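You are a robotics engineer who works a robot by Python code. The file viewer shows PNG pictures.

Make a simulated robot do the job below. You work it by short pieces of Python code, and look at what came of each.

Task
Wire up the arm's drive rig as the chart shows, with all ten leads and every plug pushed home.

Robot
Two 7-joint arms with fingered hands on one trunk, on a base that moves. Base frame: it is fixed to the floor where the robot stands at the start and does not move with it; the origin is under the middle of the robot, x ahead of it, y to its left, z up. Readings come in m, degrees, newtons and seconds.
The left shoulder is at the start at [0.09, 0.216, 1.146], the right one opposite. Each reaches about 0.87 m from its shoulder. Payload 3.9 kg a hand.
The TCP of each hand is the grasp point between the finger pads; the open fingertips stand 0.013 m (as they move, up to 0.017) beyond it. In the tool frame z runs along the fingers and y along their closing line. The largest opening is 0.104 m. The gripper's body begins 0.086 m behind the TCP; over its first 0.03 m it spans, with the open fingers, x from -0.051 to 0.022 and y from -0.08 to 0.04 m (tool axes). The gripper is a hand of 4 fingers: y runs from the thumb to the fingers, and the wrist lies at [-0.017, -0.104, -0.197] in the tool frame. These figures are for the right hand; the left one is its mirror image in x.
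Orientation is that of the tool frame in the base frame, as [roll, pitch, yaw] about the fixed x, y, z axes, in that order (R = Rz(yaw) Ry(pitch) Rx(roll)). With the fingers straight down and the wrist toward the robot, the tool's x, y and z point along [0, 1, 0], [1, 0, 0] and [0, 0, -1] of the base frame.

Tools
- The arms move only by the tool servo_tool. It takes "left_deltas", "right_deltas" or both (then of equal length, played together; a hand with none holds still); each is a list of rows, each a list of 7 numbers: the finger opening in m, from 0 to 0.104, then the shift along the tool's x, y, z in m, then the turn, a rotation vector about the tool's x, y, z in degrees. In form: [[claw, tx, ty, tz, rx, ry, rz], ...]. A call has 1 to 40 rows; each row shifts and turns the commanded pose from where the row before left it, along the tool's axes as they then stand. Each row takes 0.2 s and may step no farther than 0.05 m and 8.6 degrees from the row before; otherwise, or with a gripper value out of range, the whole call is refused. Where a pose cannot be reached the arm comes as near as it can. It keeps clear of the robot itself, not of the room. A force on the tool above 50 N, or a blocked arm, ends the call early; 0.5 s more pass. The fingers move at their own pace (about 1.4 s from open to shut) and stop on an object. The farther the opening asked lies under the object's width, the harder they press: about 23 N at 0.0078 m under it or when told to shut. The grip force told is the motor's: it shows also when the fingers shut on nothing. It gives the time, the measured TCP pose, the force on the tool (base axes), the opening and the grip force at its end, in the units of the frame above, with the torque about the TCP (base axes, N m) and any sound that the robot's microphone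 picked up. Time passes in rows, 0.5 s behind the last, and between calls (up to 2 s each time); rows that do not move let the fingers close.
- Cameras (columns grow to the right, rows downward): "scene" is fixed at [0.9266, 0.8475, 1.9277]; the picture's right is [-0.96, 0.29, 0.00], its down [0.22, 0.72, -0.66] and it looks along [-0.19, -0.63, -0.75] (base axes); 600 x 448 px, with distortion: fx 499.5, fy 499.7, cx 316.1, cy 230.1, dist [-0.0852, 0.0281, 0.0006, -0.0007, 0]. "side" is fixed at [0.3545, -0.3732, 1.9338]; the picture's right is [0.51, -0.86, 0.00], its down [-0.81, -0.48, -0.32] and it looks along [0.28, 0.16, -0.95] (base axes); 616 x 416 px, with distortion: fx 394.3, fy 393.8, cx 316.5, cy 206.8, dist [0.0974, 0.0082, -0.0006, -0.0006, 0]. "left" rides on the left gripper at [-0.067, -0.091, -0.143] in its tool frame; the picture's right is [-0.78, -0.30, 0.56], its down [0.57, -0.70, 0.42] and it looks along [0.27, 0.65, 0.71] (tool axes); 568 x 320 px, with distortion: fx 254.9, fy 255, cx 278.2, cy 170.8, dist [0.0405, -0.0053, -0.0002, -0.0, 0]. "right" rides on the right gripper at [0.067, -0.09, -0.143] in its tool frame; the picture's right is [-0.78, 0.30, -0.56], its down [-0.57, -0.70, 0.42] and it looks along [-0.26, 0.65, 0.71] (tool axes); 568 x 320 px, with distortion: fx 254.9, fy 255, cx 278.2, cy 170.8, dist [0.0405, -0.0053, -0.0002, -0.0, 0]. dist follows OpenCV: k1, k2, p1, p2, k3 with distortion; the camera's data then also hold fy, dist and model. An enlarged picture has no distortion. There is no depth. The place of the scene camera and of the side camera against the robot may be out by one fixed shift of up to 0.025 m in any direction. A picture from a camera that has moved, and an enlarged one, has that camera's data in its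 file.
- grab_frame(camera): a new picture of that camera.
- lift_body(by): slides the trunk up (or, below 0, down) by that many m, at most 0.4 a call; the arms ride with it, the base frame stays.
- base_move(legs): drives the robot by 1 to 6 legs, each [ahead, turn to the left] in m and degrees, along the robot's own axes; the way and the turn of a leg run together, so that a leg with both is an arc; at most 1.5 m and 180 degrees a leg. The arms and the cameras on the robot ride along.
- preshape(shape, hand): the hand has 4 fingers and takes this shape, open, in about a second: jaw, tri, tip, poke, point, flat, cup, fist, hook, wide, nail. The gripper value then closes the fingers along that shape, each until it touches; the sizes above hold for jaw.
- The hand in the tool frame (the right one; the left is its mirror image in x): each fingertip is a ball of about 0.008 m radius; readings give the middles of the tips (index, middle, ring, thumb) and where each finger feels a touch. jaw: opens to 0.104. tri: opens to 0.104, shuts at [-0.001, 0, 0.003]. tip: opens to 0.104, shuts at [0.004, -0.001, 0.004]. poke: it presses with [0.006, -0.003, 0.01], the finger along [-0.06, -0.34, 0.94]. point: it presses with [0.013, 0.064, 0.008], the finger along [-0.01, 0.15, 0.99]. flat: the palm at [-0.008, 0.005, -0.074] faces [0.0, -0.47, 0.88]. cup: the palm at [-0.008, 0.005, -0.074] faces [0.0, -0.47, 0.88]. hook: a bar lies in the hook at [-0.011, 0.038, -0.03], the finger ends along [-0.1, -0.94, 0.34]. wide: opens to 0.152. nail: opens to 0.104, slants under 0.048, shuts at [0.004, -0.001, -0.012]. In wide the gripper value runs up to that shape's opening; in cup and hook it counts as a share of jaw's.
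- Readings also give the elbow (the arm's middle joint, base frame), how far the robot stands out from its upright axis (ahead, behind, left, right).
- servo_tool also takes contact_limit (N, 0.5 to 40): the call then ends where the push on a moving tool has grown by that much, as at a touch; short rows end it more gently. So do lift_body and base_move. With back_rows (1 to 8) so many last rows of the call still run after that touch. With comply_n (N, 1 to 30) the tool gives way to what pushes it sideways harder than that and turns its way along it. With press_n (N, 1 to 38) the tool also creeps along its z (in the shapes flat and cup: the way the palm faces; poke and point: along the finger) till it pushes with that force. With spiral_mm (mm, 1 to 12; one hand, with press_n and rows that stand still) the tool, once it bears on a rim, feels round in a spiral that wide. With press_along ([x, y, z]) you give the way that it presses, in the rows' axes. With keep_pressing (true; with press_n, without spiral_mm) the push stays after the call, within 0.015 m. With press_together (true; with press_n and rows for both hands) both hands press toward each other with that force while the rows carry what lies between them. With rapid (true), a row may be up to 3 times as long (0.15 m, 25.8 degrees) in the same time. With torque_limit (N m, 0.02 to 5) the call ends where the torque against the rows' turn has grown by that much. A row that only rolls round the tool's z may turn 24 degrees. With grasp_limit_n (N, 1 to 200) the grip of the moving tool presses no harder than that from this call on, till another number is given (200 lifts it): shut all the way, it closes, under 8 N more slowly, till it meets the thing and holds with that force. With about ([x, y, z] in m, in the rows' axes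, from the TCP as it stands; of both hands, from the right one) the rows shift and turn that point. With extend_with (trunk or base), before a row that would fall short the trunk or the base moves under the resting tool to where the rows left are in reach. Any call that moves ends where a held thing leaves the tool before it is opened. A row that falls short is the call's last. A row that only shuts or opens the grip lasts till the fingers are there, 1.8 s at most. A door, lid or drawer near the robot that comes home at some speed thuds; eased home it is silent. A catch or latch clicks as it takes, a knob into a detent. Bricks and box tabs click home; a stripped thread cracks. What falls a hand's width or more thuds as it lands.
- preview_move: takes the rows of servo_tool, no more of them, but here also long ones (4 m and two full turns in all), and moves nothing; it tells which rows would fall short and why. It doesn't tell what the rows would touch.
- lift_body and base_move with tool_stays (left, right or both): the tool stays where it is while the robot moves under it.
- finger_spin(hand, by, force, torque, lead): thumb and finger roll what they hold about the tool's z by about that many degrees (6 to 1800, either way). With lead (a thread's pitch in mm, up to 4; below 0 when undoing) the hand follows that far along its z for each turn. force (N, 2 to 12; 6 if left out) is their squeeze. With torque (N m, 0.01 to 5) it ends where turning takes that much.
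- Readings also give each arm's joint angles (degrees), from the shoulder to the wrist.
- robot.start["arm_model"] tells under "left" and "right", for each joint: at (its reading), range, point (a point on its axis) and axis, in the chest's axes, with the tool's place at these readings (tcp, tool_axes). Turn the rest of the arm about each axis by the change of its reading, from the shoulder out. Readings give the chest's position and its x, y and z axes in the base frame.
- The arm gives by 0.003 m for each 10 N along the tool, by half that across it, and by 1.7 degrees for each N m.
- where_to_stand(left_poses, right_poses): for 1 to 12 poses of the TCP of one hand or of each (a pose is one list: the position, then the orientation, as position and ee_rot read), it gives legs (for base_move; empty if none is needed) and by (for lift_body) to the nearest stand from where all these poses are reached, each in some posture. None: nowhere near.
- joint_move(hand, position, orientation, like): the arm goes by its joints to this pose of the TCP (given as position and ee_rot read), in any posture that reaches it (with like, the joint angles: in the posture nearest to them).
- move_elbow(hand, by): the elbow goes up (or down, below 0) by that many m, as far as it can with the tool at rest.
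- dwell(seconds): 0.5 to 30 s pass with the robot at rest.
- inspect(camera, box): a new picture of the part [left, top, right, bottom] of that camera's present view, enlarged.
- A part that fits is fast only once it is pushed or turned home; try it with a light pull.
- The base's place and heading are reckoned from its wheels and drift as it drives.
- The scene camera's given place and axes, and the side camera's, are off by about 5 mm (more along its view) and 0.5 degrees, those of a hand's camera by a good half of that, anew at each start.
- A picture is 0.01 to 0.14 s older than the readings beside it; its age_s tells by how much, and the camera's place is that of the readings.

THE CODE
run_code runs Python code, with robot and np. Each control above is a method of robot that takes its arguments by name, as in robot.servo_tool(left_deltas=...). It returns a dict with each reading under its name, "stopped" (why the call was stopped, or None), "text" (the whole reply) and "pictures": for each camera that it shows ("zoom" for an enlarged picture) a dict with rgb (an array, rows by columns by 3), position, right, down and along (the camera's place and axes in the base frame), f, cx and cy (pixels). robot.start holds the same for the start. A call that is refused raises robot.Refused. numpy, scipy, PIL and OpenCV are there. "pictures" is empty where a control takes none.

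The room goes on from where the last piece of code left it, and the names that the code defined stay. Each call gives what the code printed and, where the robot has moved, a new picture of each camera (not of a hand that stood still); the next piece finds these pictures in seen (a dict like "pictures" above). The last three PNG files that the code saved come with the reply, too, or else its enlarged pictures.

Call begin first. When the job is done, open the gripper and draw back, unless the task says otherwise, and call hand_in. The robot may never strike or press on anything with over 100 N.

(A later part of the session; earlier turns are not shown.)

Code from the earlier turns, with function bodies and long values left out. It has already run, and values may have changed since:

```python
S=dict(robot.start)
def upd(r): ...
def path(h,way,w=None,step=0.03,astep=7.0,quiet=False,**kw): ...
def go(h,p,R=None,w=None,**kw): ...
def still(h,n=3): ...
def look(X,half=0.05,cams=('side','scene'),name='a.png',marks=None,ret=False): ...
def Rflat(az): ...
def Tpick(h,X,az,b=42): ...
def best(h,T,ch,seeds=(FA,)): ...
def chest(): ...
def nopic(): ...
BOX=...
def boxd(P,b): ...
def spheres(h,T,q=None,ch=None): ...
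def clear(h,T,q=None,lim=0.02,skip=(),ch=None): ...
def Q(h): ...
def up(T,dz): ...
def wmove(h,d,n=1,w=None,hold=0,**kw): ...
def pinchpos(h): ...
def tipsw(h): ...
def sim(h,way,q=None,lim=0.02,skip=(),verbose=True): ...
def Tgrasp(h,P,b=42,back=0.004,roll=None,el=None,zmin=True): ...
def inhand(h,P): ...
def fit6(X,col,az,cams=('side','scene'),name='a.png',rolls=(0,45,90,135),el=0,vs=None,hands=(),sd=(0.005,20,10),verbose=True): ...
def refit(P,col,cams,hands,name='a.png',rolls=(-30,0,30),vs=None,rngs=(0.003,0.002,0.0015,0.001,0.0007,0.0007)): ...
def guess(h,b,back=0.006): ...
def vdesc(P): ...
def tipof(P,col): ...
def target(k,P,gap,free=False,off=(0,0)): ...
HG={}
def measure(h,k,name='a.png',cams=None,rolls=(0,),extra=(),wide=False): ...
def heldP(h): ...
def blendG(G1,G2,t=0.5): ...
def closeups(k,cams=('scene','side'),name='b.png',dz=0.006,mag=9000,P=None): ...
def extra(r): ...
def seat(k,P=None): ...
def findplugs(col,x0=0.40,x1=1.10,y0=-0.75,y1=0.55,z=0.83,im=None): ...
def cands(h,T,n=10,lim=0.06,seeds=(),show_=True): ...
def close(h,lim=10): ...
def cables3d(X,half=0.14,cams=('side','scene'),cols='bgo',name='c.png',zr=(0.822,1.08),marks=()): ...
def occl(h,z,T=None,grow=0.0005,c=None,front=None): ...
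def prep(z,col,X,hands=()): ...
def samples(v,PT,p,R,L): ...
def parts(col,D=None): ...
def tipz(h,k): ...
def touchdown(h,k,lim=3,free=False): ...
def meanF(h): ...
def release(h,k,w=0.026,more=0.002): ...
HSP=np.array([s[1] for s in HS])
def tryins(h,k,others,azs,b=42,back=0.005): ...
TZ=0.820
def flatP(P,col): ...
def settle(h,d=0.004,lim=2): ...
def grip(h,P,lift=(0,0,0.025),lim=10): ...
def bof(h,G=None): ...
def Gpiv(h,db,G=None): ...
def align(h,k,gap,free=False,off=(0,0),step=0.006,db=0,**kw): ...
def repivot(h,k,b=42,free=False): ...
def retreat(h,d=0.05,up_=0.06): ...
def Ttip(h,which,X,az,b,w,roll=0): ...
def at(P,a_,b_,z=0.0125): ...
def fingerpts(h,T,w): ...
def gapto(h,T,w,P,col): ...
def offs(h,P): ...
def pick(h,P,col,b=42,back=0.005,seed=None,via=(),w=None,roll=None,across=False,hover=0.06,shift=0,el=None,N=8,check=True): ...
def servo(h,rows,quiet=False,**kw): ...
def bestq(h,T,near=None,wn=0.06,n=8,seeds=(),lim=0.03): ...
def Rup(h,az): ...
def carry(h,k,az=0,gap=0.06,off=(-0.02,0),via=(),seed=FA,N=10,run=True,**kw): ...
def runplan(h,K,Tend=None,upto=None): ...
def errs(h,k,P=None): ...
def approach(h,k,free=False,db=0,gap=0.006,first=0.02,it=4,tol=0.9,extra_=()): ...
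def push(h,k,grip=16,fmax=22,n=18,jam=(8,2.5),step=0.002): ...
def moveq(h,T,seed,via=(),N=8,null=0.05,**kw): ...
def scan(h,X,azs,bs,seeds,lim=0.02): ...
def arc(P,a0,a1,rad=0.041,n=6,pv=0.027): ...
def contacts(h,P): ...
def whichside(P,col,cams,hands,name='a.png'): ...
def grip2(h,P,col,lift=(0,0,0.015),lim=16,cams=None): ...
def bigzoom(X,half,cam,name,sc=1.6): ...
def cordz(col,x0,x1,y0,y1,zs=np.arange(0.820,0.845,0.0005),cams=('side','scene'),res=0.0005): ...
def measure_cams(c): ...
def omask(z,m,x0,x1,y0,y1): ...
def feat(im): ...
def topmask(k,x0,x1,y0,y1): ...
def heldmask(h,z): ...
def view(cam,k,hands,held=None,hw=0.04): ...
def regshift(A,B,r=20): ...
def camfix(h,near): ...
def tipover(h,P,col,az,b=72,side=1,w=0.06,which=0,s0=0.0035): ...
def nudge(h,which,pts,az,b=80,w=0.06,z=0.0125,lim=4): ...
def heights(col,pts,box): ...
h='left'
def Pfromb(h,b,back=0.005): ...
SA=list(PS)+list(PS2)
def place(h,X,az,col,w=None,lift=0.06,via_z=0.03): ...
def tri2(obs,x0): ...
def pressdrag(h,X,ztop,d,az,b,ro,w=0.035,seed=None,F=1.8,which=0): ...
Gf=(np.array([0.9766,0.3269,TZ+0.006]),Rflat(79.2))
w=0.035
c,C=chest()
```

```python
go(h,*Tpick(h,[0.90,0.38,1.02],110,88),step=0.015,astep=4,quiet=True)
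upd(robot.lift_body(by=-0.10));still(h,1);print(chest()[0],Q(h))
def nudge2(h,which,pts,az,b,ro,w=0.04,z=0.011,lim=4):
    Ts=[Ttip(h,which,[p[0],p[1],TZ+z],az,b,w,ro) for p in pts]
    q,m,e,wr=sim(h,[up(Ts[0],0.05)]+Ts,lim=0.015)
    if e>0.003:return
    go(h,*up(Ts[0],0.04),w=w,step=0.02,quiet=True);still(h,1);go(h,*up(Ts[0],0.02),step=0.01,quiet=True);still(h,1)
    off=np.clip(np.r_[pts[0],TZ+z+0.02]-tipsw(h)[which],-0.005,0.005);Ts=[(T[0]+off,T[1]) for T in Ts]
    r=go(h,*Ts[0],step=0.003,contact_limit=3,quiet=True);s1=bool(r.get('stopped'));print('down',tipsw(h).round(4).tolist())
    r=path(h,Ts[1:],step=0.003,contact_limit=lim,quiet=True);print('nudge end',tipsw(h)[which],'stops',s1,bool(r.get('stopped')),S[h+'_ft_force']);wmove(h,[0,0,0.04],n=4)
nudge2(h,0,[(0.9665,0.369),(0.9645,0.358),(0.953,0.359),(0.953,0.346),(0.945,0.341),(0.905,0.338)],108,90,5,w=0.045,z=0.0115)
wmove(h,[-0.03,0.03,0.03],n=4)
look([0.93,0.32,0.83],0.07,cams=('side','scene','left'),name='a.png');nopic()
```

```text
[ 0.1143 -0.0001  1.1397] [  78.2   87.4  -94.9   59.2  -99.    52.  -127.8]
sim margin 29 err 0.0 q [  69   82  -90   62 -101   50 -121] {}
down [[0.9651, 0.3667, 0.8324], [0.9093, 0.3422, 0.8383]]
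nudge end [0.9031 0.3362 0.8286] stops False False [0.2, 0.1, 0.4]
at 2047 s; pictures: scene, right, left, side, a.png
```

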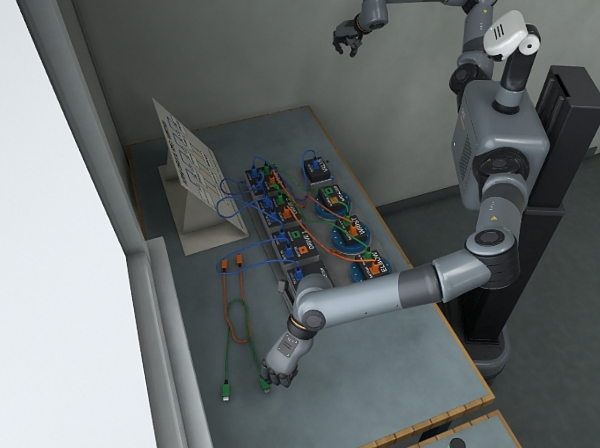

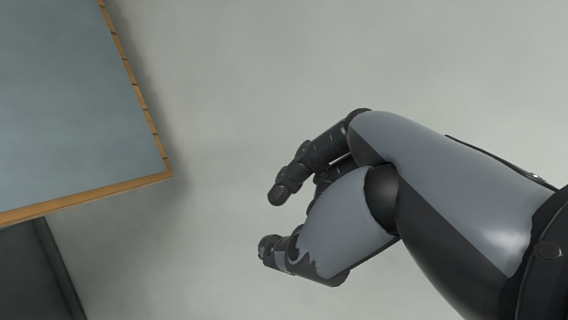

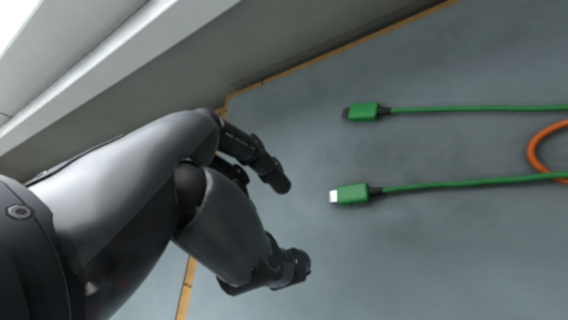

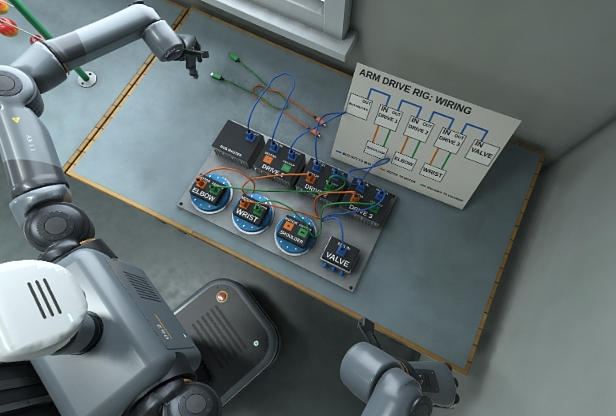

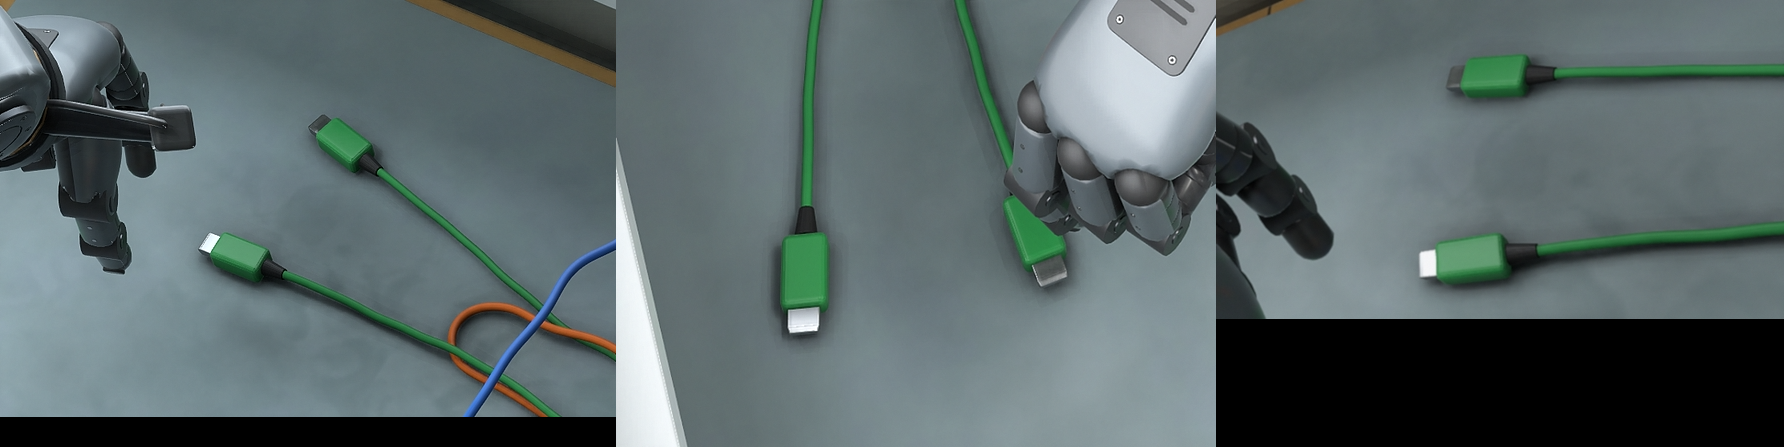

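```python
Gn=fit6([0.882,0.335,TZ+0.006],'g',98,cams=('side','left'),hands=(h,),rolls=(0,),name=None)
P=flatP(Gn,'g')
pick(h,P,'g',b=80,back=0.0,hover=0.05)
ok=grip2(h,P,'g',cams=('left','side'))
way=[Tpick(h,[0.78,0.42,0.87],110,80),Tpick(h,[0.66,0.47,0.88],130,80),Tpick(h,[0.56,0.48,0.90],150,80)]
q,m,e,w=sim(h,way);nopic()
```

```text
g p=[0.8843 0.3324 0.8302] az=88.6 el=-3.8 roll=-13.8 ['side', 'left'] [43.6 22.9] coarse 1242 alts [(66, -14)]
sim margin 32 err 0.0 q [  68   83  -91   65 -106   41 -137] {}
at [-0.4  0.6 -1.5] tips z [0.8312 0.8329]
tips z [0.829  0.8311]
plug centre from pinch: ahead 0.1 left -0.3 up -4.6
tips z [0.8298 0.8312] [ 0.33 -0.05  2.37] plug centre from pinch: ahead 0.1 left -0.8 up -4.1
left p=[0.8832, 0.3386, 0.8348] F=[1.1, -0.3, 1.0] w=0.0137 g=12.4 q=[72, 83, -97, 65, -104, 40, -137] | left_touch: [[-0.0085, 0.01, 0.0058], -, -, [-0.0015, -0.0086, 0.0035]]
contact span 18.3 (array([-0.0071,  0.009 ,  0.004 ]), array([-0.001 , -0.0082,  0.0033]))
g p=[0.8836 0.3358 0.8401] az=91.3 el=0.5 roll=1.3 ['left', 'side'] [29.6  2.3] alts [(31, 1)]
contacts [array([ -5.1, -10.6,   3.7]), array([-2.1,  7.1,  5. ])] b 81
sim margin 12 err 0.0 q [  48  135  -80  118 -110   70  -79] {}
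at 2065 s; pictures: scene, left, side, a.png
```

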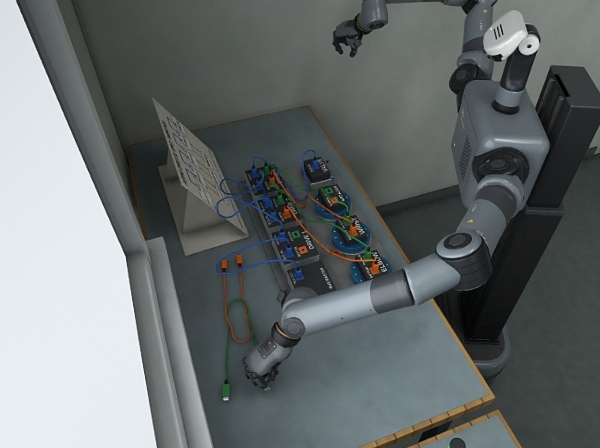

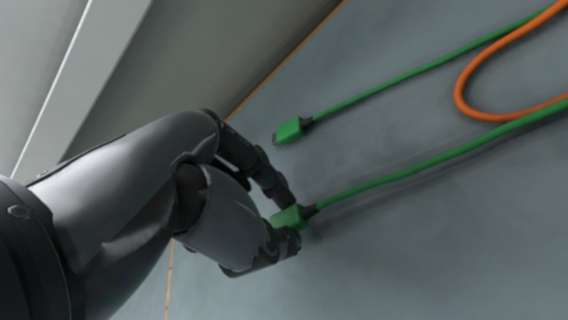

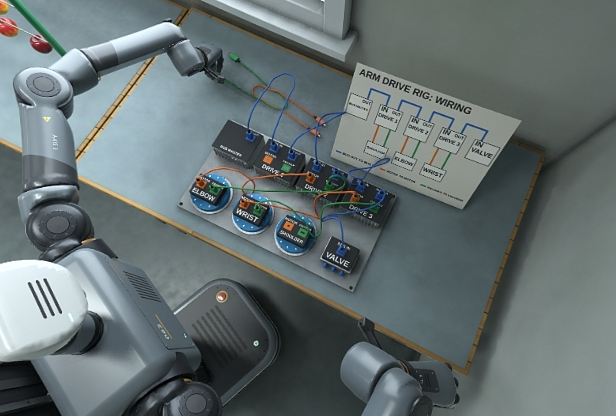

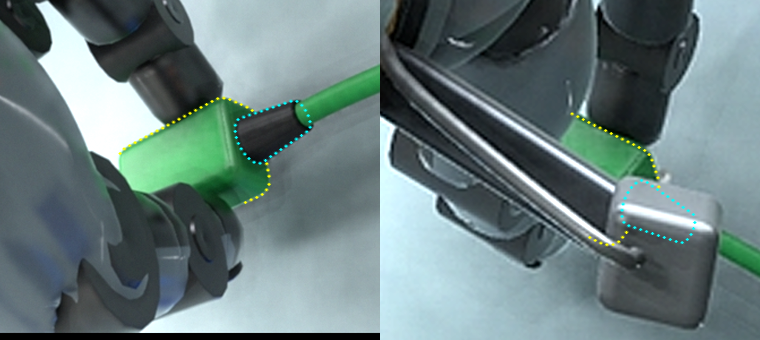

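```python
path(h,way[:2],step=0.008,astep=3)
r=robot.lift_body(by=0.15,tool_stays='left');upd(r);print(chest()[0],pinchpos(h),Q(h),r.get('stopped'))
look([0.85,0.2,0.83],0.22,cams=('side','scene'),name='a.png');nopic()
```

```text
left p=[0.6566, 0.4737, 0.8835] F=[0.2, -0.2, 0.0] w=0.0146 g=7.6 q=[75, 122, -100, 106, -121, 65, -95] | left_touch: [[-0.0078, 0.0086, 0.0045], -, -, [-0.0006, -0.0084, 0.0031]]
[0.1153 0.0008 1.2891] [0.6596 0.4695 0.8789] [  64.4  101.1 -110.7   94.3 -129.6   52.6  -72.7] None
at 2075 s; pictures: scene, right, left, side, a.png
```

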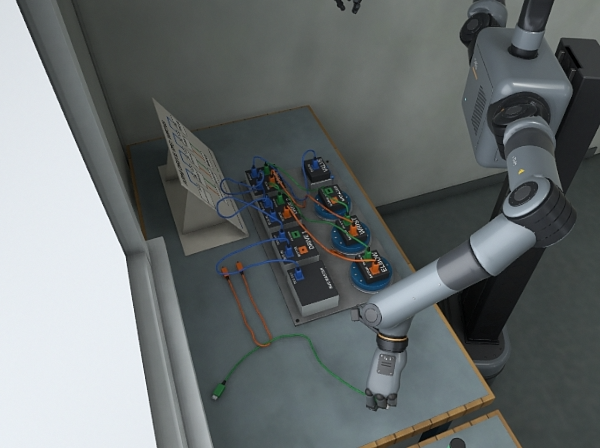

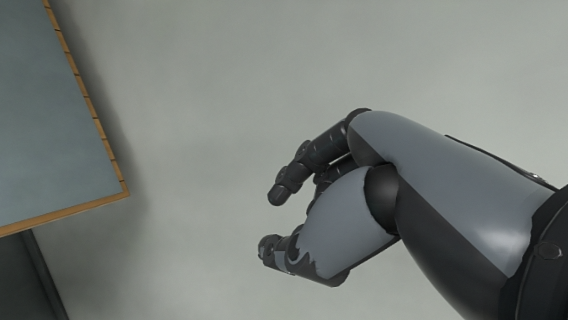

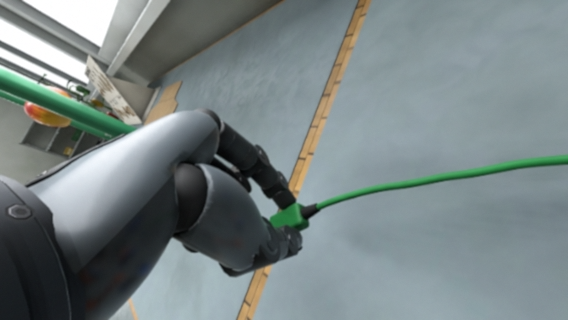

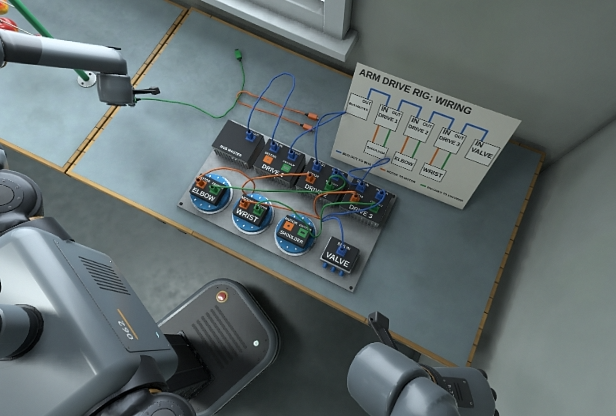

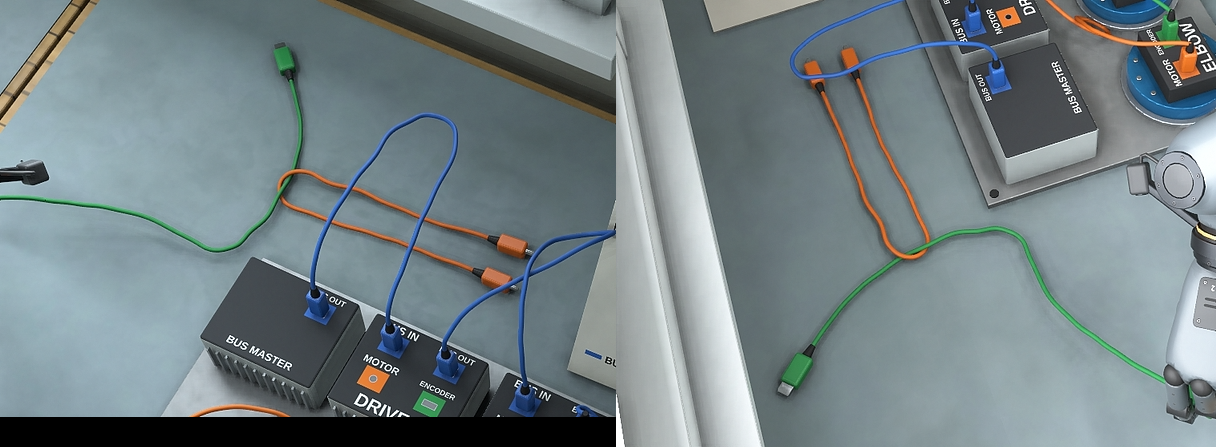

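```python
way=[Tpick(h,[0.54,0.47,0.92],150,75),Tpick(h,[0.50,0.47,1.02],155,65)]
q,m,e,w=sim(h,way)
if e<0.003:path(h,way,step=0.008,astep=3)
look([0.8,0.28,0.83],0.22,cams=('side','scene'),name='a.png');nopic()
```

```text
sim margin 19 err 0.0 q [  48  128  -83  121 -113   87  -73] {}
left p=[0.4963, 0.4713, 1.0256] F=[0.0, -0.4, -0.5] w=0.0138 g=7.1 q=[70, 128, -102, 121, -118, 91, -76] | left_touch: [[-0.0074, 0.0091, 0.0043], -, -, [-0.0012, -0.0081, 0.0039]]
at 2081 s; pictures: scene, left, side, a.png
```

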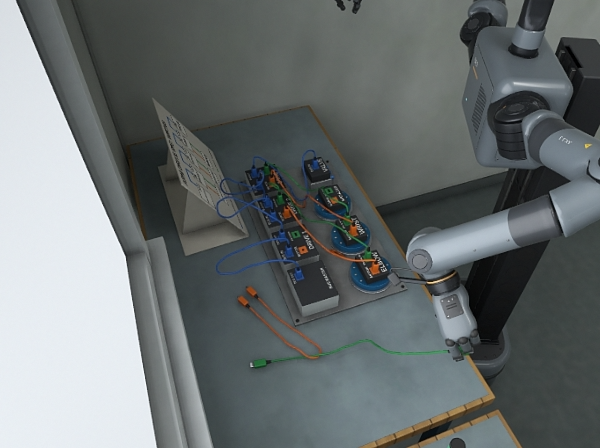

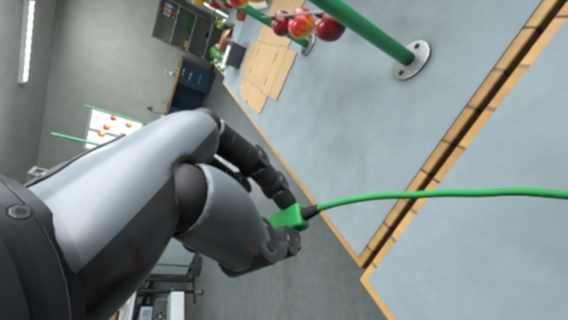

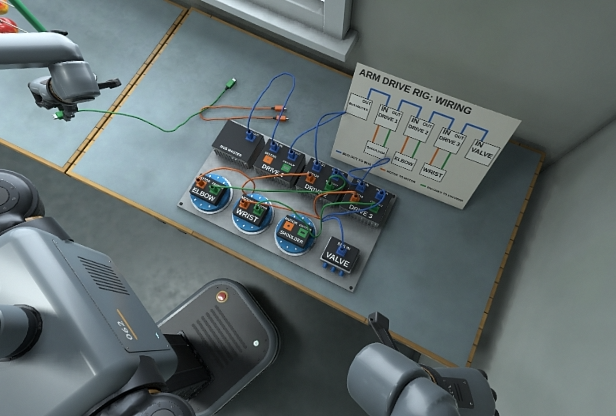

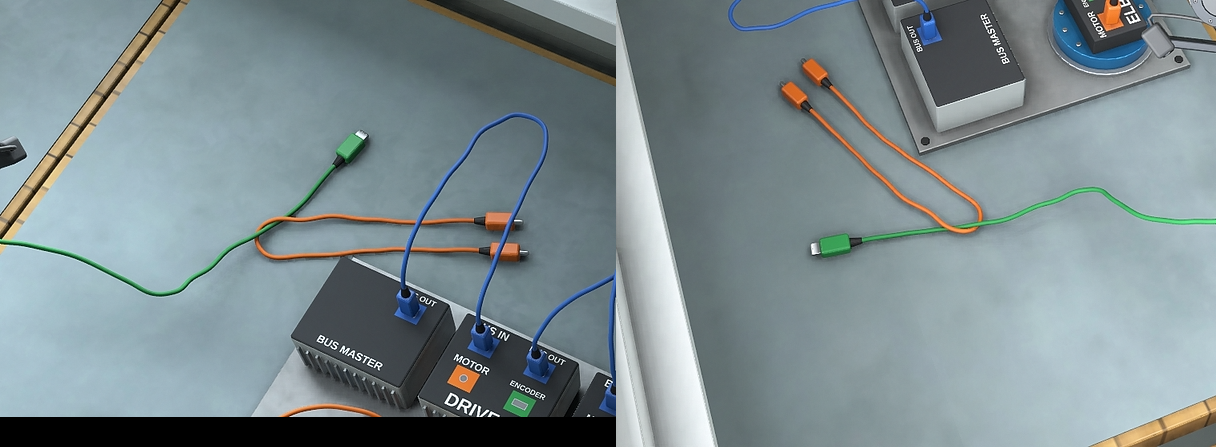

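```python
way=[Tpick(h,[0.53,0.52,1.07],145,55)]
q,m,e,w=sim(h,way)
if e<0.003:path(h,way,step=0.008,astep=3)
for i in range(3):upd(robot.lift_body(by=0.058))
print(chest()[0],pinchpos(h))
look([0.72,0.32,0.83],0.22,cams=('side','scene'),name='a.png');nopic()
```

```text
sim margin 18 err 0.0 q [  60  129  -88  115 -121   91  -96] {}
left p=[0.5275, 0.5235, 1.0749] F=[-0.6, -0.2, -0.6] w=0.0138 g=7.4 q=[69, 129, -95, 114, -124, 94, -97] | left_touch: [[-0.007, 0.0092, 0.0043], -, -, [-0.0006, -0.0082, 0.0032]]
[0.1152 0.0001 1.464 ] [0.5307 0.5206 1.2436]
at 2088 s; pictures: scene, right, left, side, a.png
```

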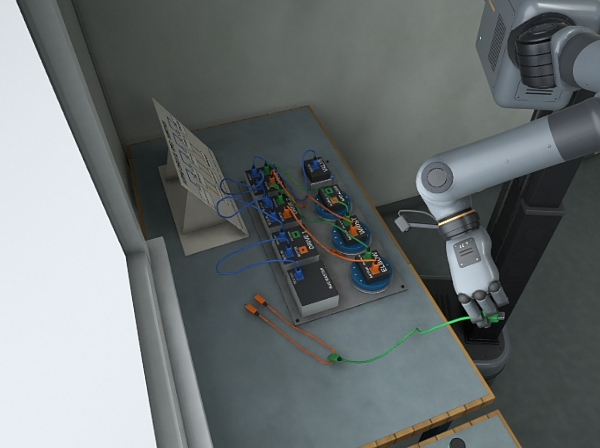

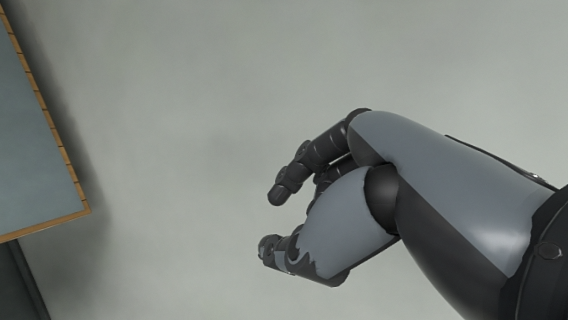

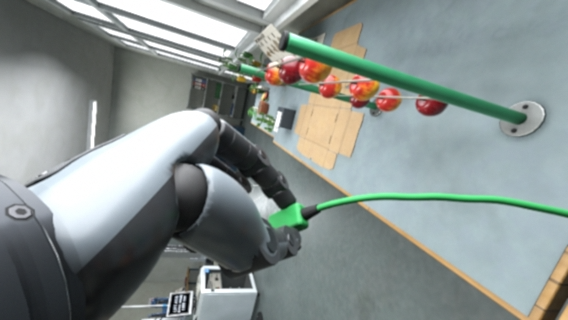

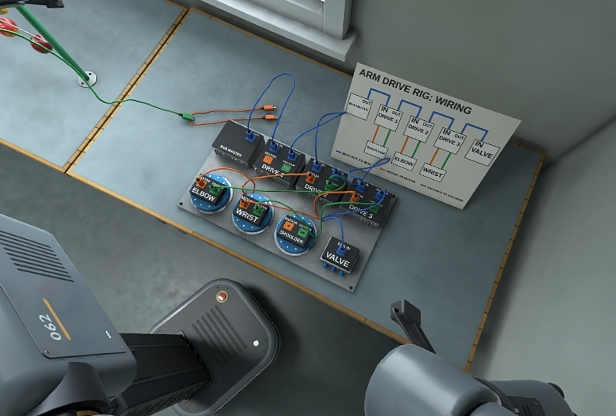

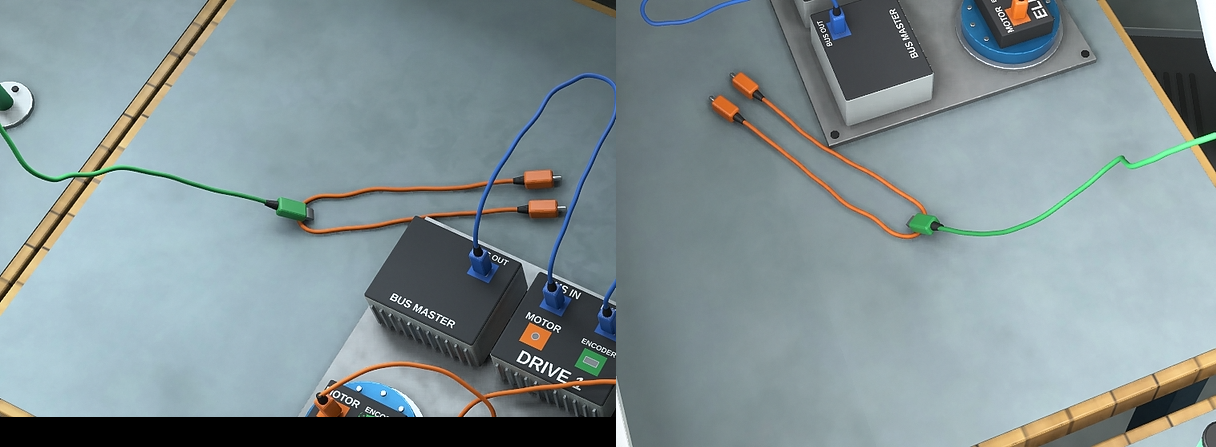

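```python
way=[Tpick(h,[0.58,0.50,1.30],140,45),Tpick(h,[0.68,0.47,1.345],130,45)]
q,m,e,w=sim(h,way)
if e<0.003:path(h,way,step=0.008,astep=3)
robot.dwell(seconds=1.5)
look([0.70,0.38,0.85],0.15,cams=('side','scene'),name='a.png');nopic()
```

```text
sim margin 8 err 0.0 q [  63  108  -67   98 -133  107 -123] {}
left p=[0.6782, 0.4724, 1.35] F=[-0.5, -0.3, -0.3] w=0.0151 g=6.8 q=[73, 109, -78, 98, -133, 107, -123] | left_touch: [[-0.0071, 0.0089, 0.0044], -, -, [-0.0007, -0.0081, 0.0031]]
at 2097 s; pictures: scene, left, side, a.png
```

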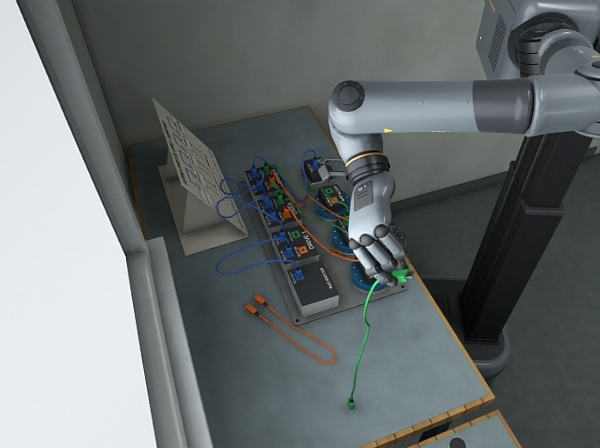

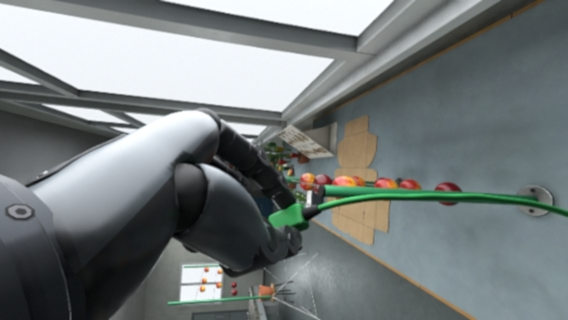

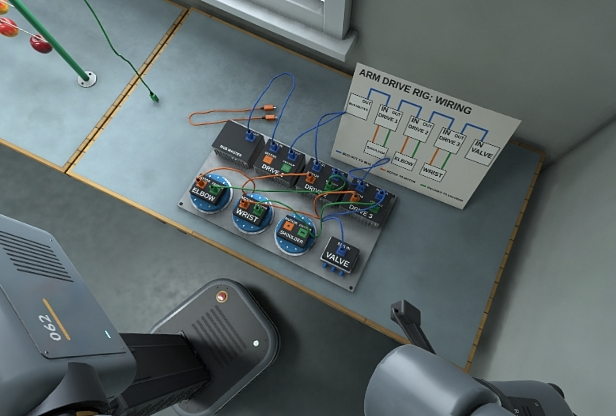

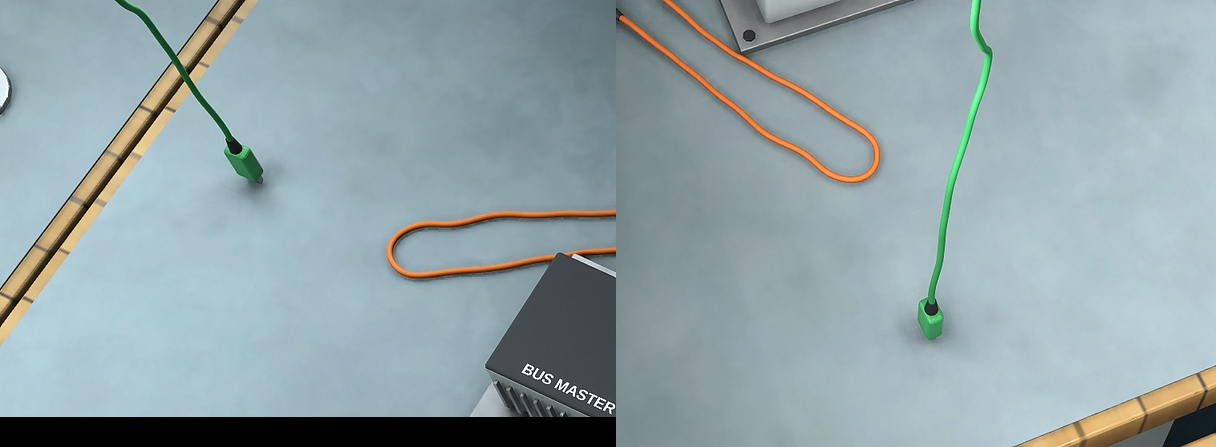

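```python
way=[Tpick(h,[0.79,0.33,1.31],125,50),Tpick(h,[0.85,0.28,1.24],120,55)]
q,m,e,w=sim(h,way,lim=0.03)
if e<0.003:
    path(h,way,step=0.01,astep=3)
    upd(robot.lift_body(by=-0.225));print(chest()[0],pinchpos(h))
    way=[Tpick(h,[0.86,0.31,0.97],115,70),Tpick(h,[0.855,0.33,0.90],115,80)]
    q,m,e,w=sim(h,way,lim=0.03)
    if e<0.003:path(h,way,step=0.01,astep=3)
Pn=refit(heldP(h),'g',('left',),(h,),rolls=(0,));print(bof(h,inhand(h,Pn)));nopic()
```

```text
sim margin 5 err 0.0 q [  82   66  -91   62 -128   95 -113] {}
left p=[0.8482, 0.283, 1.2467] F=[0.1, -0.1, -0.1] w=0.0138 g=6.8 q=[75, 67, -79, 64, -136, 98, -116] | left_touch: [[-0.0065, 0.0086, 0.0039], -, -, [-0.0004, -0.0072, 0.0024]]
[0.1144 0.0005 1.2406] [0.8491 0.2791 1.0184]
sim margin 35 err 0.0 q [  60   79  -79   68 -124   63 -104] {}
left p=[0.8525, 0.3348, 0.9018] F=[0.0, -0.5, 0.5] w=0.0138 g=7.0 q=[57, 79, -74, 69, -126, 64, -104] | left_touch: [[-0.0067, 0.0086, 0.0042], -, -, [-0.0007, -0.0084, 0.0028]]
g p=[0.8535 0.3335 0.8946] az=115.8 el=6.2 roll=4.5 ['left'] [27.8] alts [(27, 5)]
86.44999160614232
at 2112 s; pictures: scene, right, left, side, a.png
```

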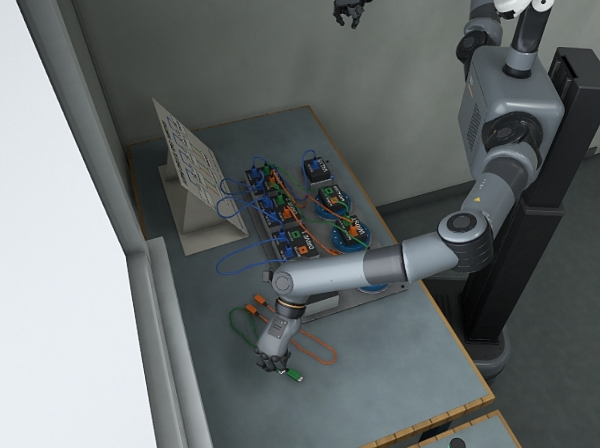

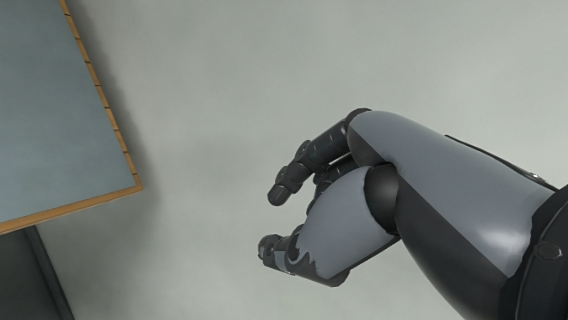

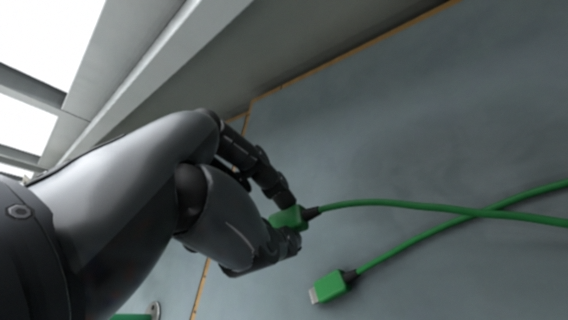

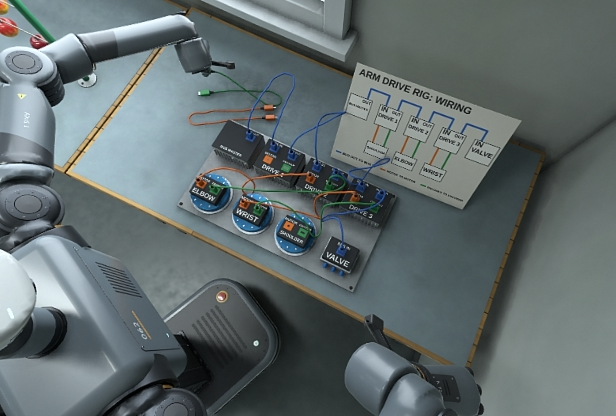

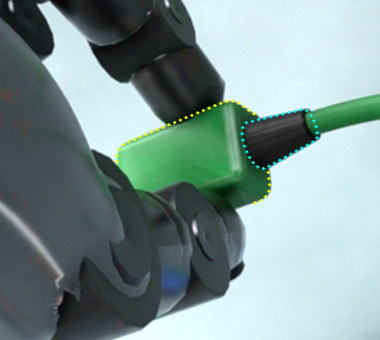

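```python
HG[h]=inhand(h,Pn)
P=place(h,[0.865,0.385],112,'g',via_z=0.04,lift=0.07)
Gn=fit6(np.r_[P[0][:2],TZ+0.006],'g',105,cams=('side','scene','left'),hands=(h,),rolls=(0,),name='a.png')
whichside(Gn,'g',('side','scene','left'),(h,));nopic()
```

```text
sim margin 38 err 0.0 q [  49   77  -77   60 -126   42 -102] {}
placed p=[0.8645 0.3861 0.828 ] az=111.7 el=-0.2 roll=0.1 True
g p=[0.8656 0.3838 0.8268] az=105.9 el=-2.6 roll=-1.2 ['side', 'scene', 'left'] [51.7 32.9 43.3] coarse 2469 alts [(128, -1)]
side [(0, np.float64(51.1), array([0.866 , 0.3847, 0.8261]), np.float64(107.1)), (90, np.float64(28.7), array([0.8652, 0.3832, 0.8291]), np.float64(105.7))]
scene [(0, np.float64(33.9), array([0.8657, 0.3839, 0.8261]), np.float64(106.4)), (90, np.float64(8.1), array([0.8667, 0.3842, 0.8291]), np.float64(119.1))]
left [(0, np.float64(42.3), array([0.8656, 0.3842, 0.8261]), np.float64(107.1)), (90, np.float64(11.3), array([0.8659, 0.3832, 0.8291]), np.float64(104.2))]
at 2120 s; pictures: scene, left, side, a.png
```

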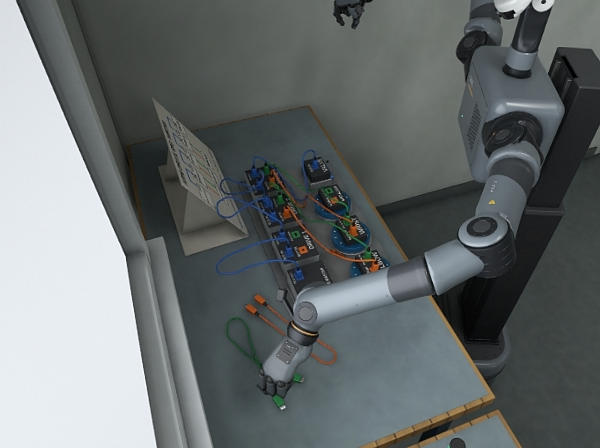

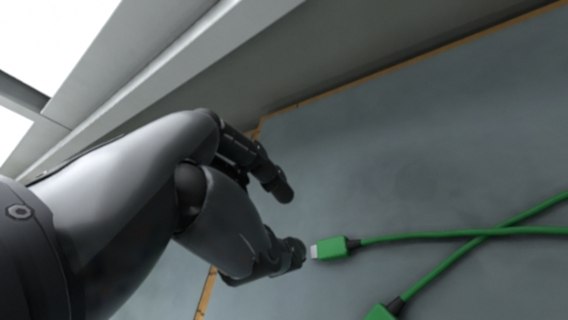

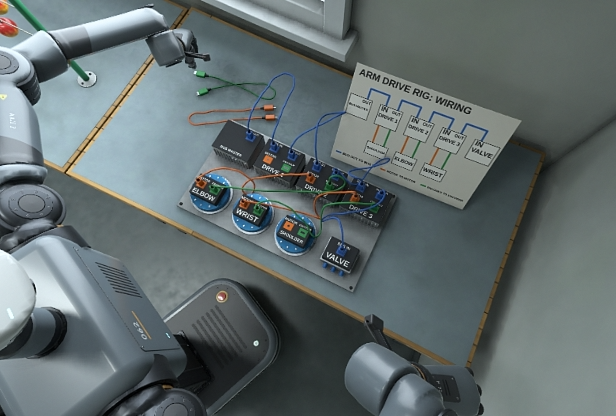

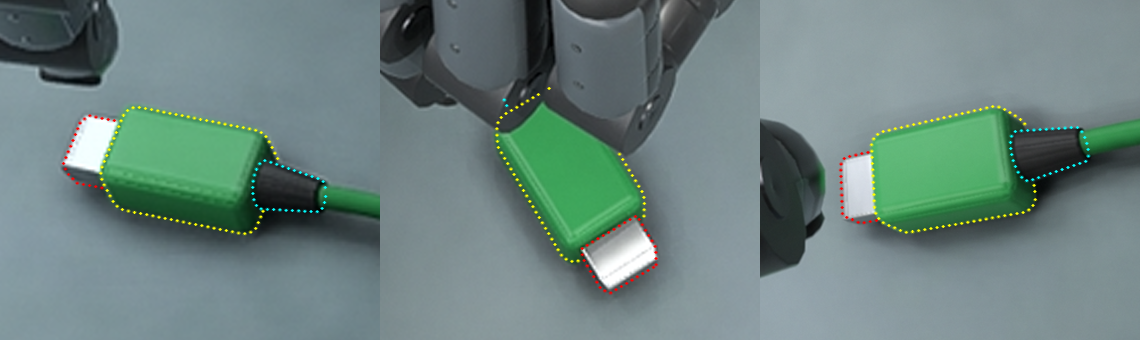

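```python
P=(np.array([0.8657,0.3842,TZ+0.006]),Rflat(106.8))
T=Tgrasp(h,P,b=44,back=0.004,roll=2);m,q=best(h,T,chest(),SA[:2]);print(m,q.round(),clear(h,T,q,0.02))
pick(h,P,'g',b=44,back=0.004,seed=q,hover=0.06,N=6)
look(P[0],0.035,cams=('left','scene'),name='b.png');nopic()
```

```text
31.41623968720033 [  66.   49. -106.   33. -129.   65. -118.] []
plan cost 0.6 dev mm 1 zdev 2 margin 36 step 6.0 other 0.471 {}
left q [  73.   58. -108.   47. -129.   70. -118.] wanted [  74.   58. -110.   48. -128.   70. -117.] 
at [ 0.9  0.1 -2.1] tips z [0.8329 0.8321]
tips z [0.8292 0.8305]
plug centre from pinch: ahead 3.5 left -0.2 up -5.4
at 2131 s; pictures: scene, left, side, b.png
```

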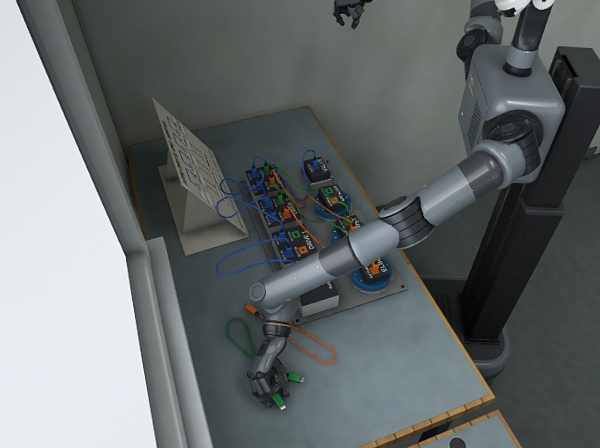

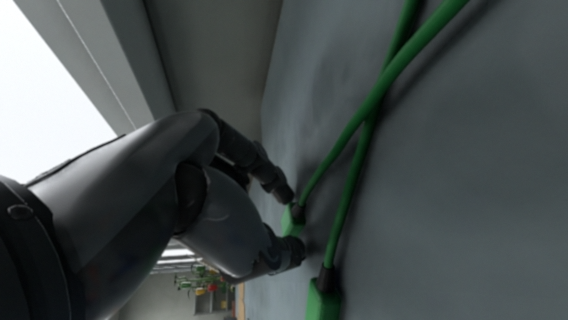

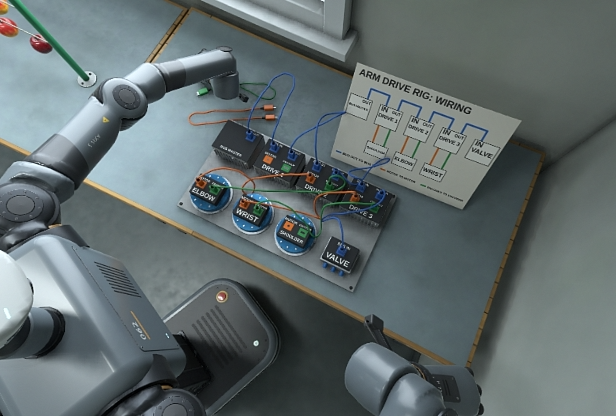

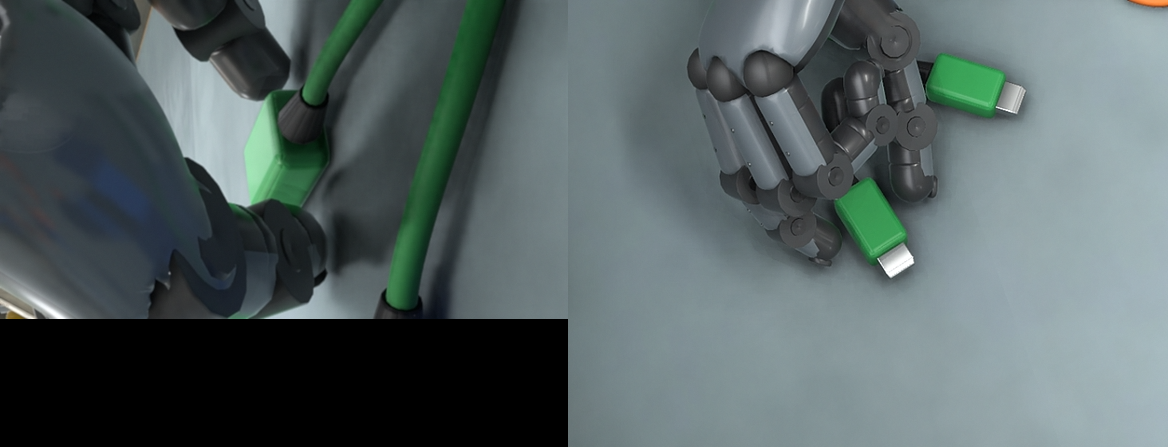

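```python
ok=grip2(h,P,'g',cams=('left','scene'))
k='D1_enc'
if ok:
    wmove(h,[-0.01,-0.01,0.12],n=8)
    carry(h,k,az=0,seed=[95,30,-114,72,-100,90,25],gap=0.045,off=(-0.01,0.005),via=[(0.76,0.24,1.04),(0.69,0.08,1.02)],run=False,N=12)
nopic()
```

```text
tips z [0.829  0.8306] [0.2  0.55 2.52] plug centre from pinch: ahead 3.1 left -0.4 up -4.5
left p=[0.8649, 0.3832, 0.8352] F=[-0.1, -0.4, 2.1] w=0.0157 g=11.7 q=[66, 49, -107, 33, -129, 64, -117] | left_touch: [[-0.0066, 0.0094, 0.0054], -, -, [-0.0007, -0.008, 0.0023]]
contact span 18.2 (array([-0.0061,  0.0078,  0.0036]), array([-0.0016, -0.0097,  0.0017]))
g p=[0.8652 0.3839 0.841 ] az=103.1 el=0.8 roll=7.8 ['left', 'scene'] [12.6 34.4] alts [(47, 8)]
contacts [array([ -1. , -10.5,   3. ]), array([-3.4,  7.7,  3.4])] b 45
ins q [  92.   26. -114.   74.  -99.   90.   37.] margin 25
plan cost 9.3 dev mm 5 zdev 3 margin 11 step 14.0 other 0.308 {}
at 2141 s; pictures: scene, left, side, a.png
```

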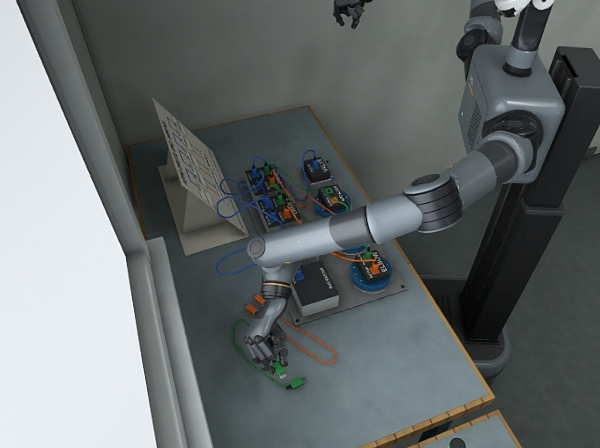

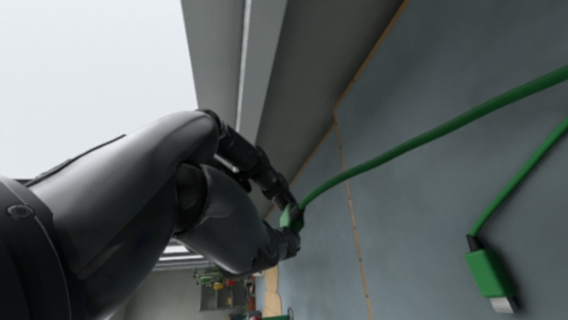

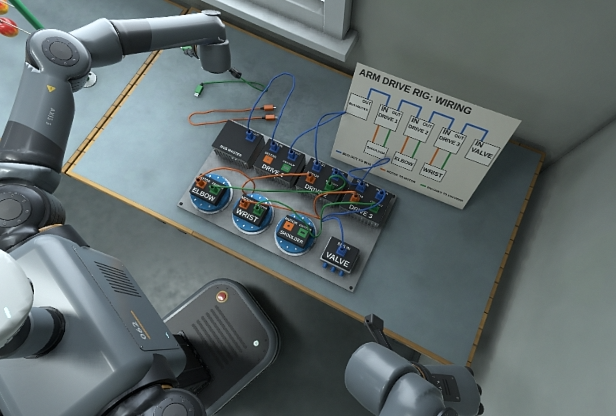

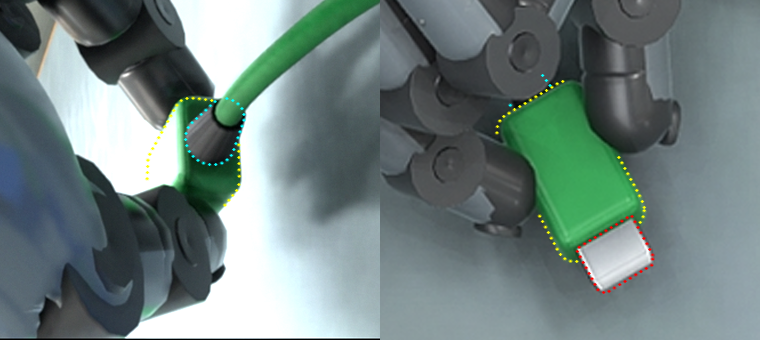

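```python
runplan(h,carry.K,carry.T)
measure(h,k,wide=True);nopic()
```

```text
left q [  99.   32. -113.   82.  -96.   93.   38.] wanted [  99.   32. -113.   82.  -96.   93.   38.] 
D1_enc: tip dx -12.4 dy 7.4 dz 47.0 | lean x -6.3 y -3.2 twist 0.0 | b 51 ['left', 'scene'] [23.5 26.7] g 15.6
at 2153 s; pictures: scene, left, side, a.png
```

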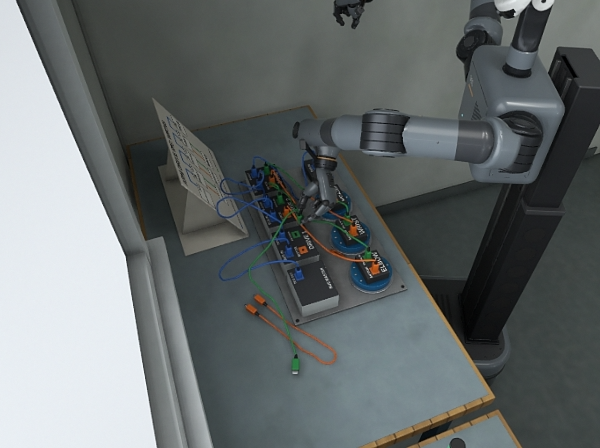

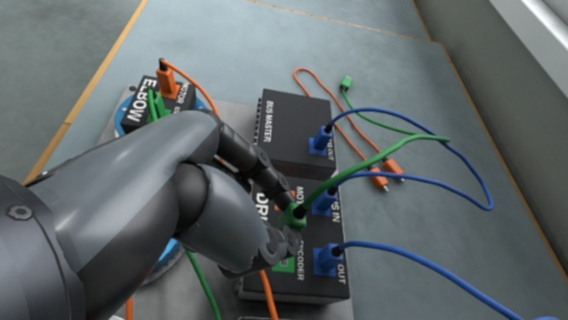

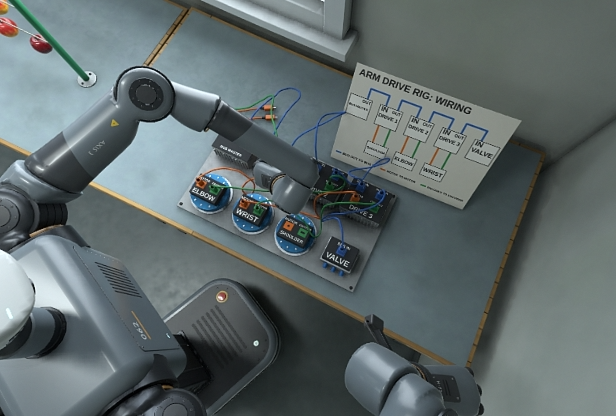

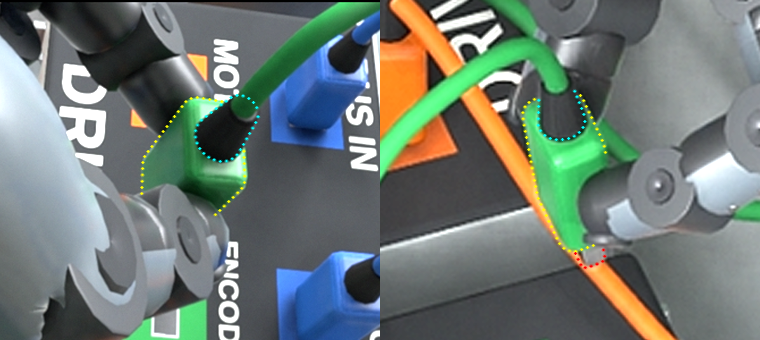

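```python
ok=approach(h,k,db=3,tol=0.7);print(ok)
if ok:touchdown(h,k)
closeups(k,('scene','left'));nopic()
```

```text
no camfix left
D1_enc: tip dx -0.4 dy -1.3 dz 20.7 | lean x -4.2 y -0.1 twist -3.5 | b 52 ['left', 'scene'] [21.6 23. ] g 17.1
D1_enc: tip dx 0.0 dy 0.2 dz 4.5 | lean x -1.8 y 0.1 twist 6.4 | b 51 ['left', 'scene'] [23.1 22.8] g 15.8
no camfix left
D1_enc: tip dx 0.3 dy -0.5 dz 7.0 | lean x -3.8 y -0.9 twist -3.2 | b 52 ['left', 'scene'] [23.8 20.8] g 15.6
True
touch: tip z -2.6 [0.1, -0.1, -0.4] stopped
at 2160 s; pictures: scene, left, side, a.png, b.png
```

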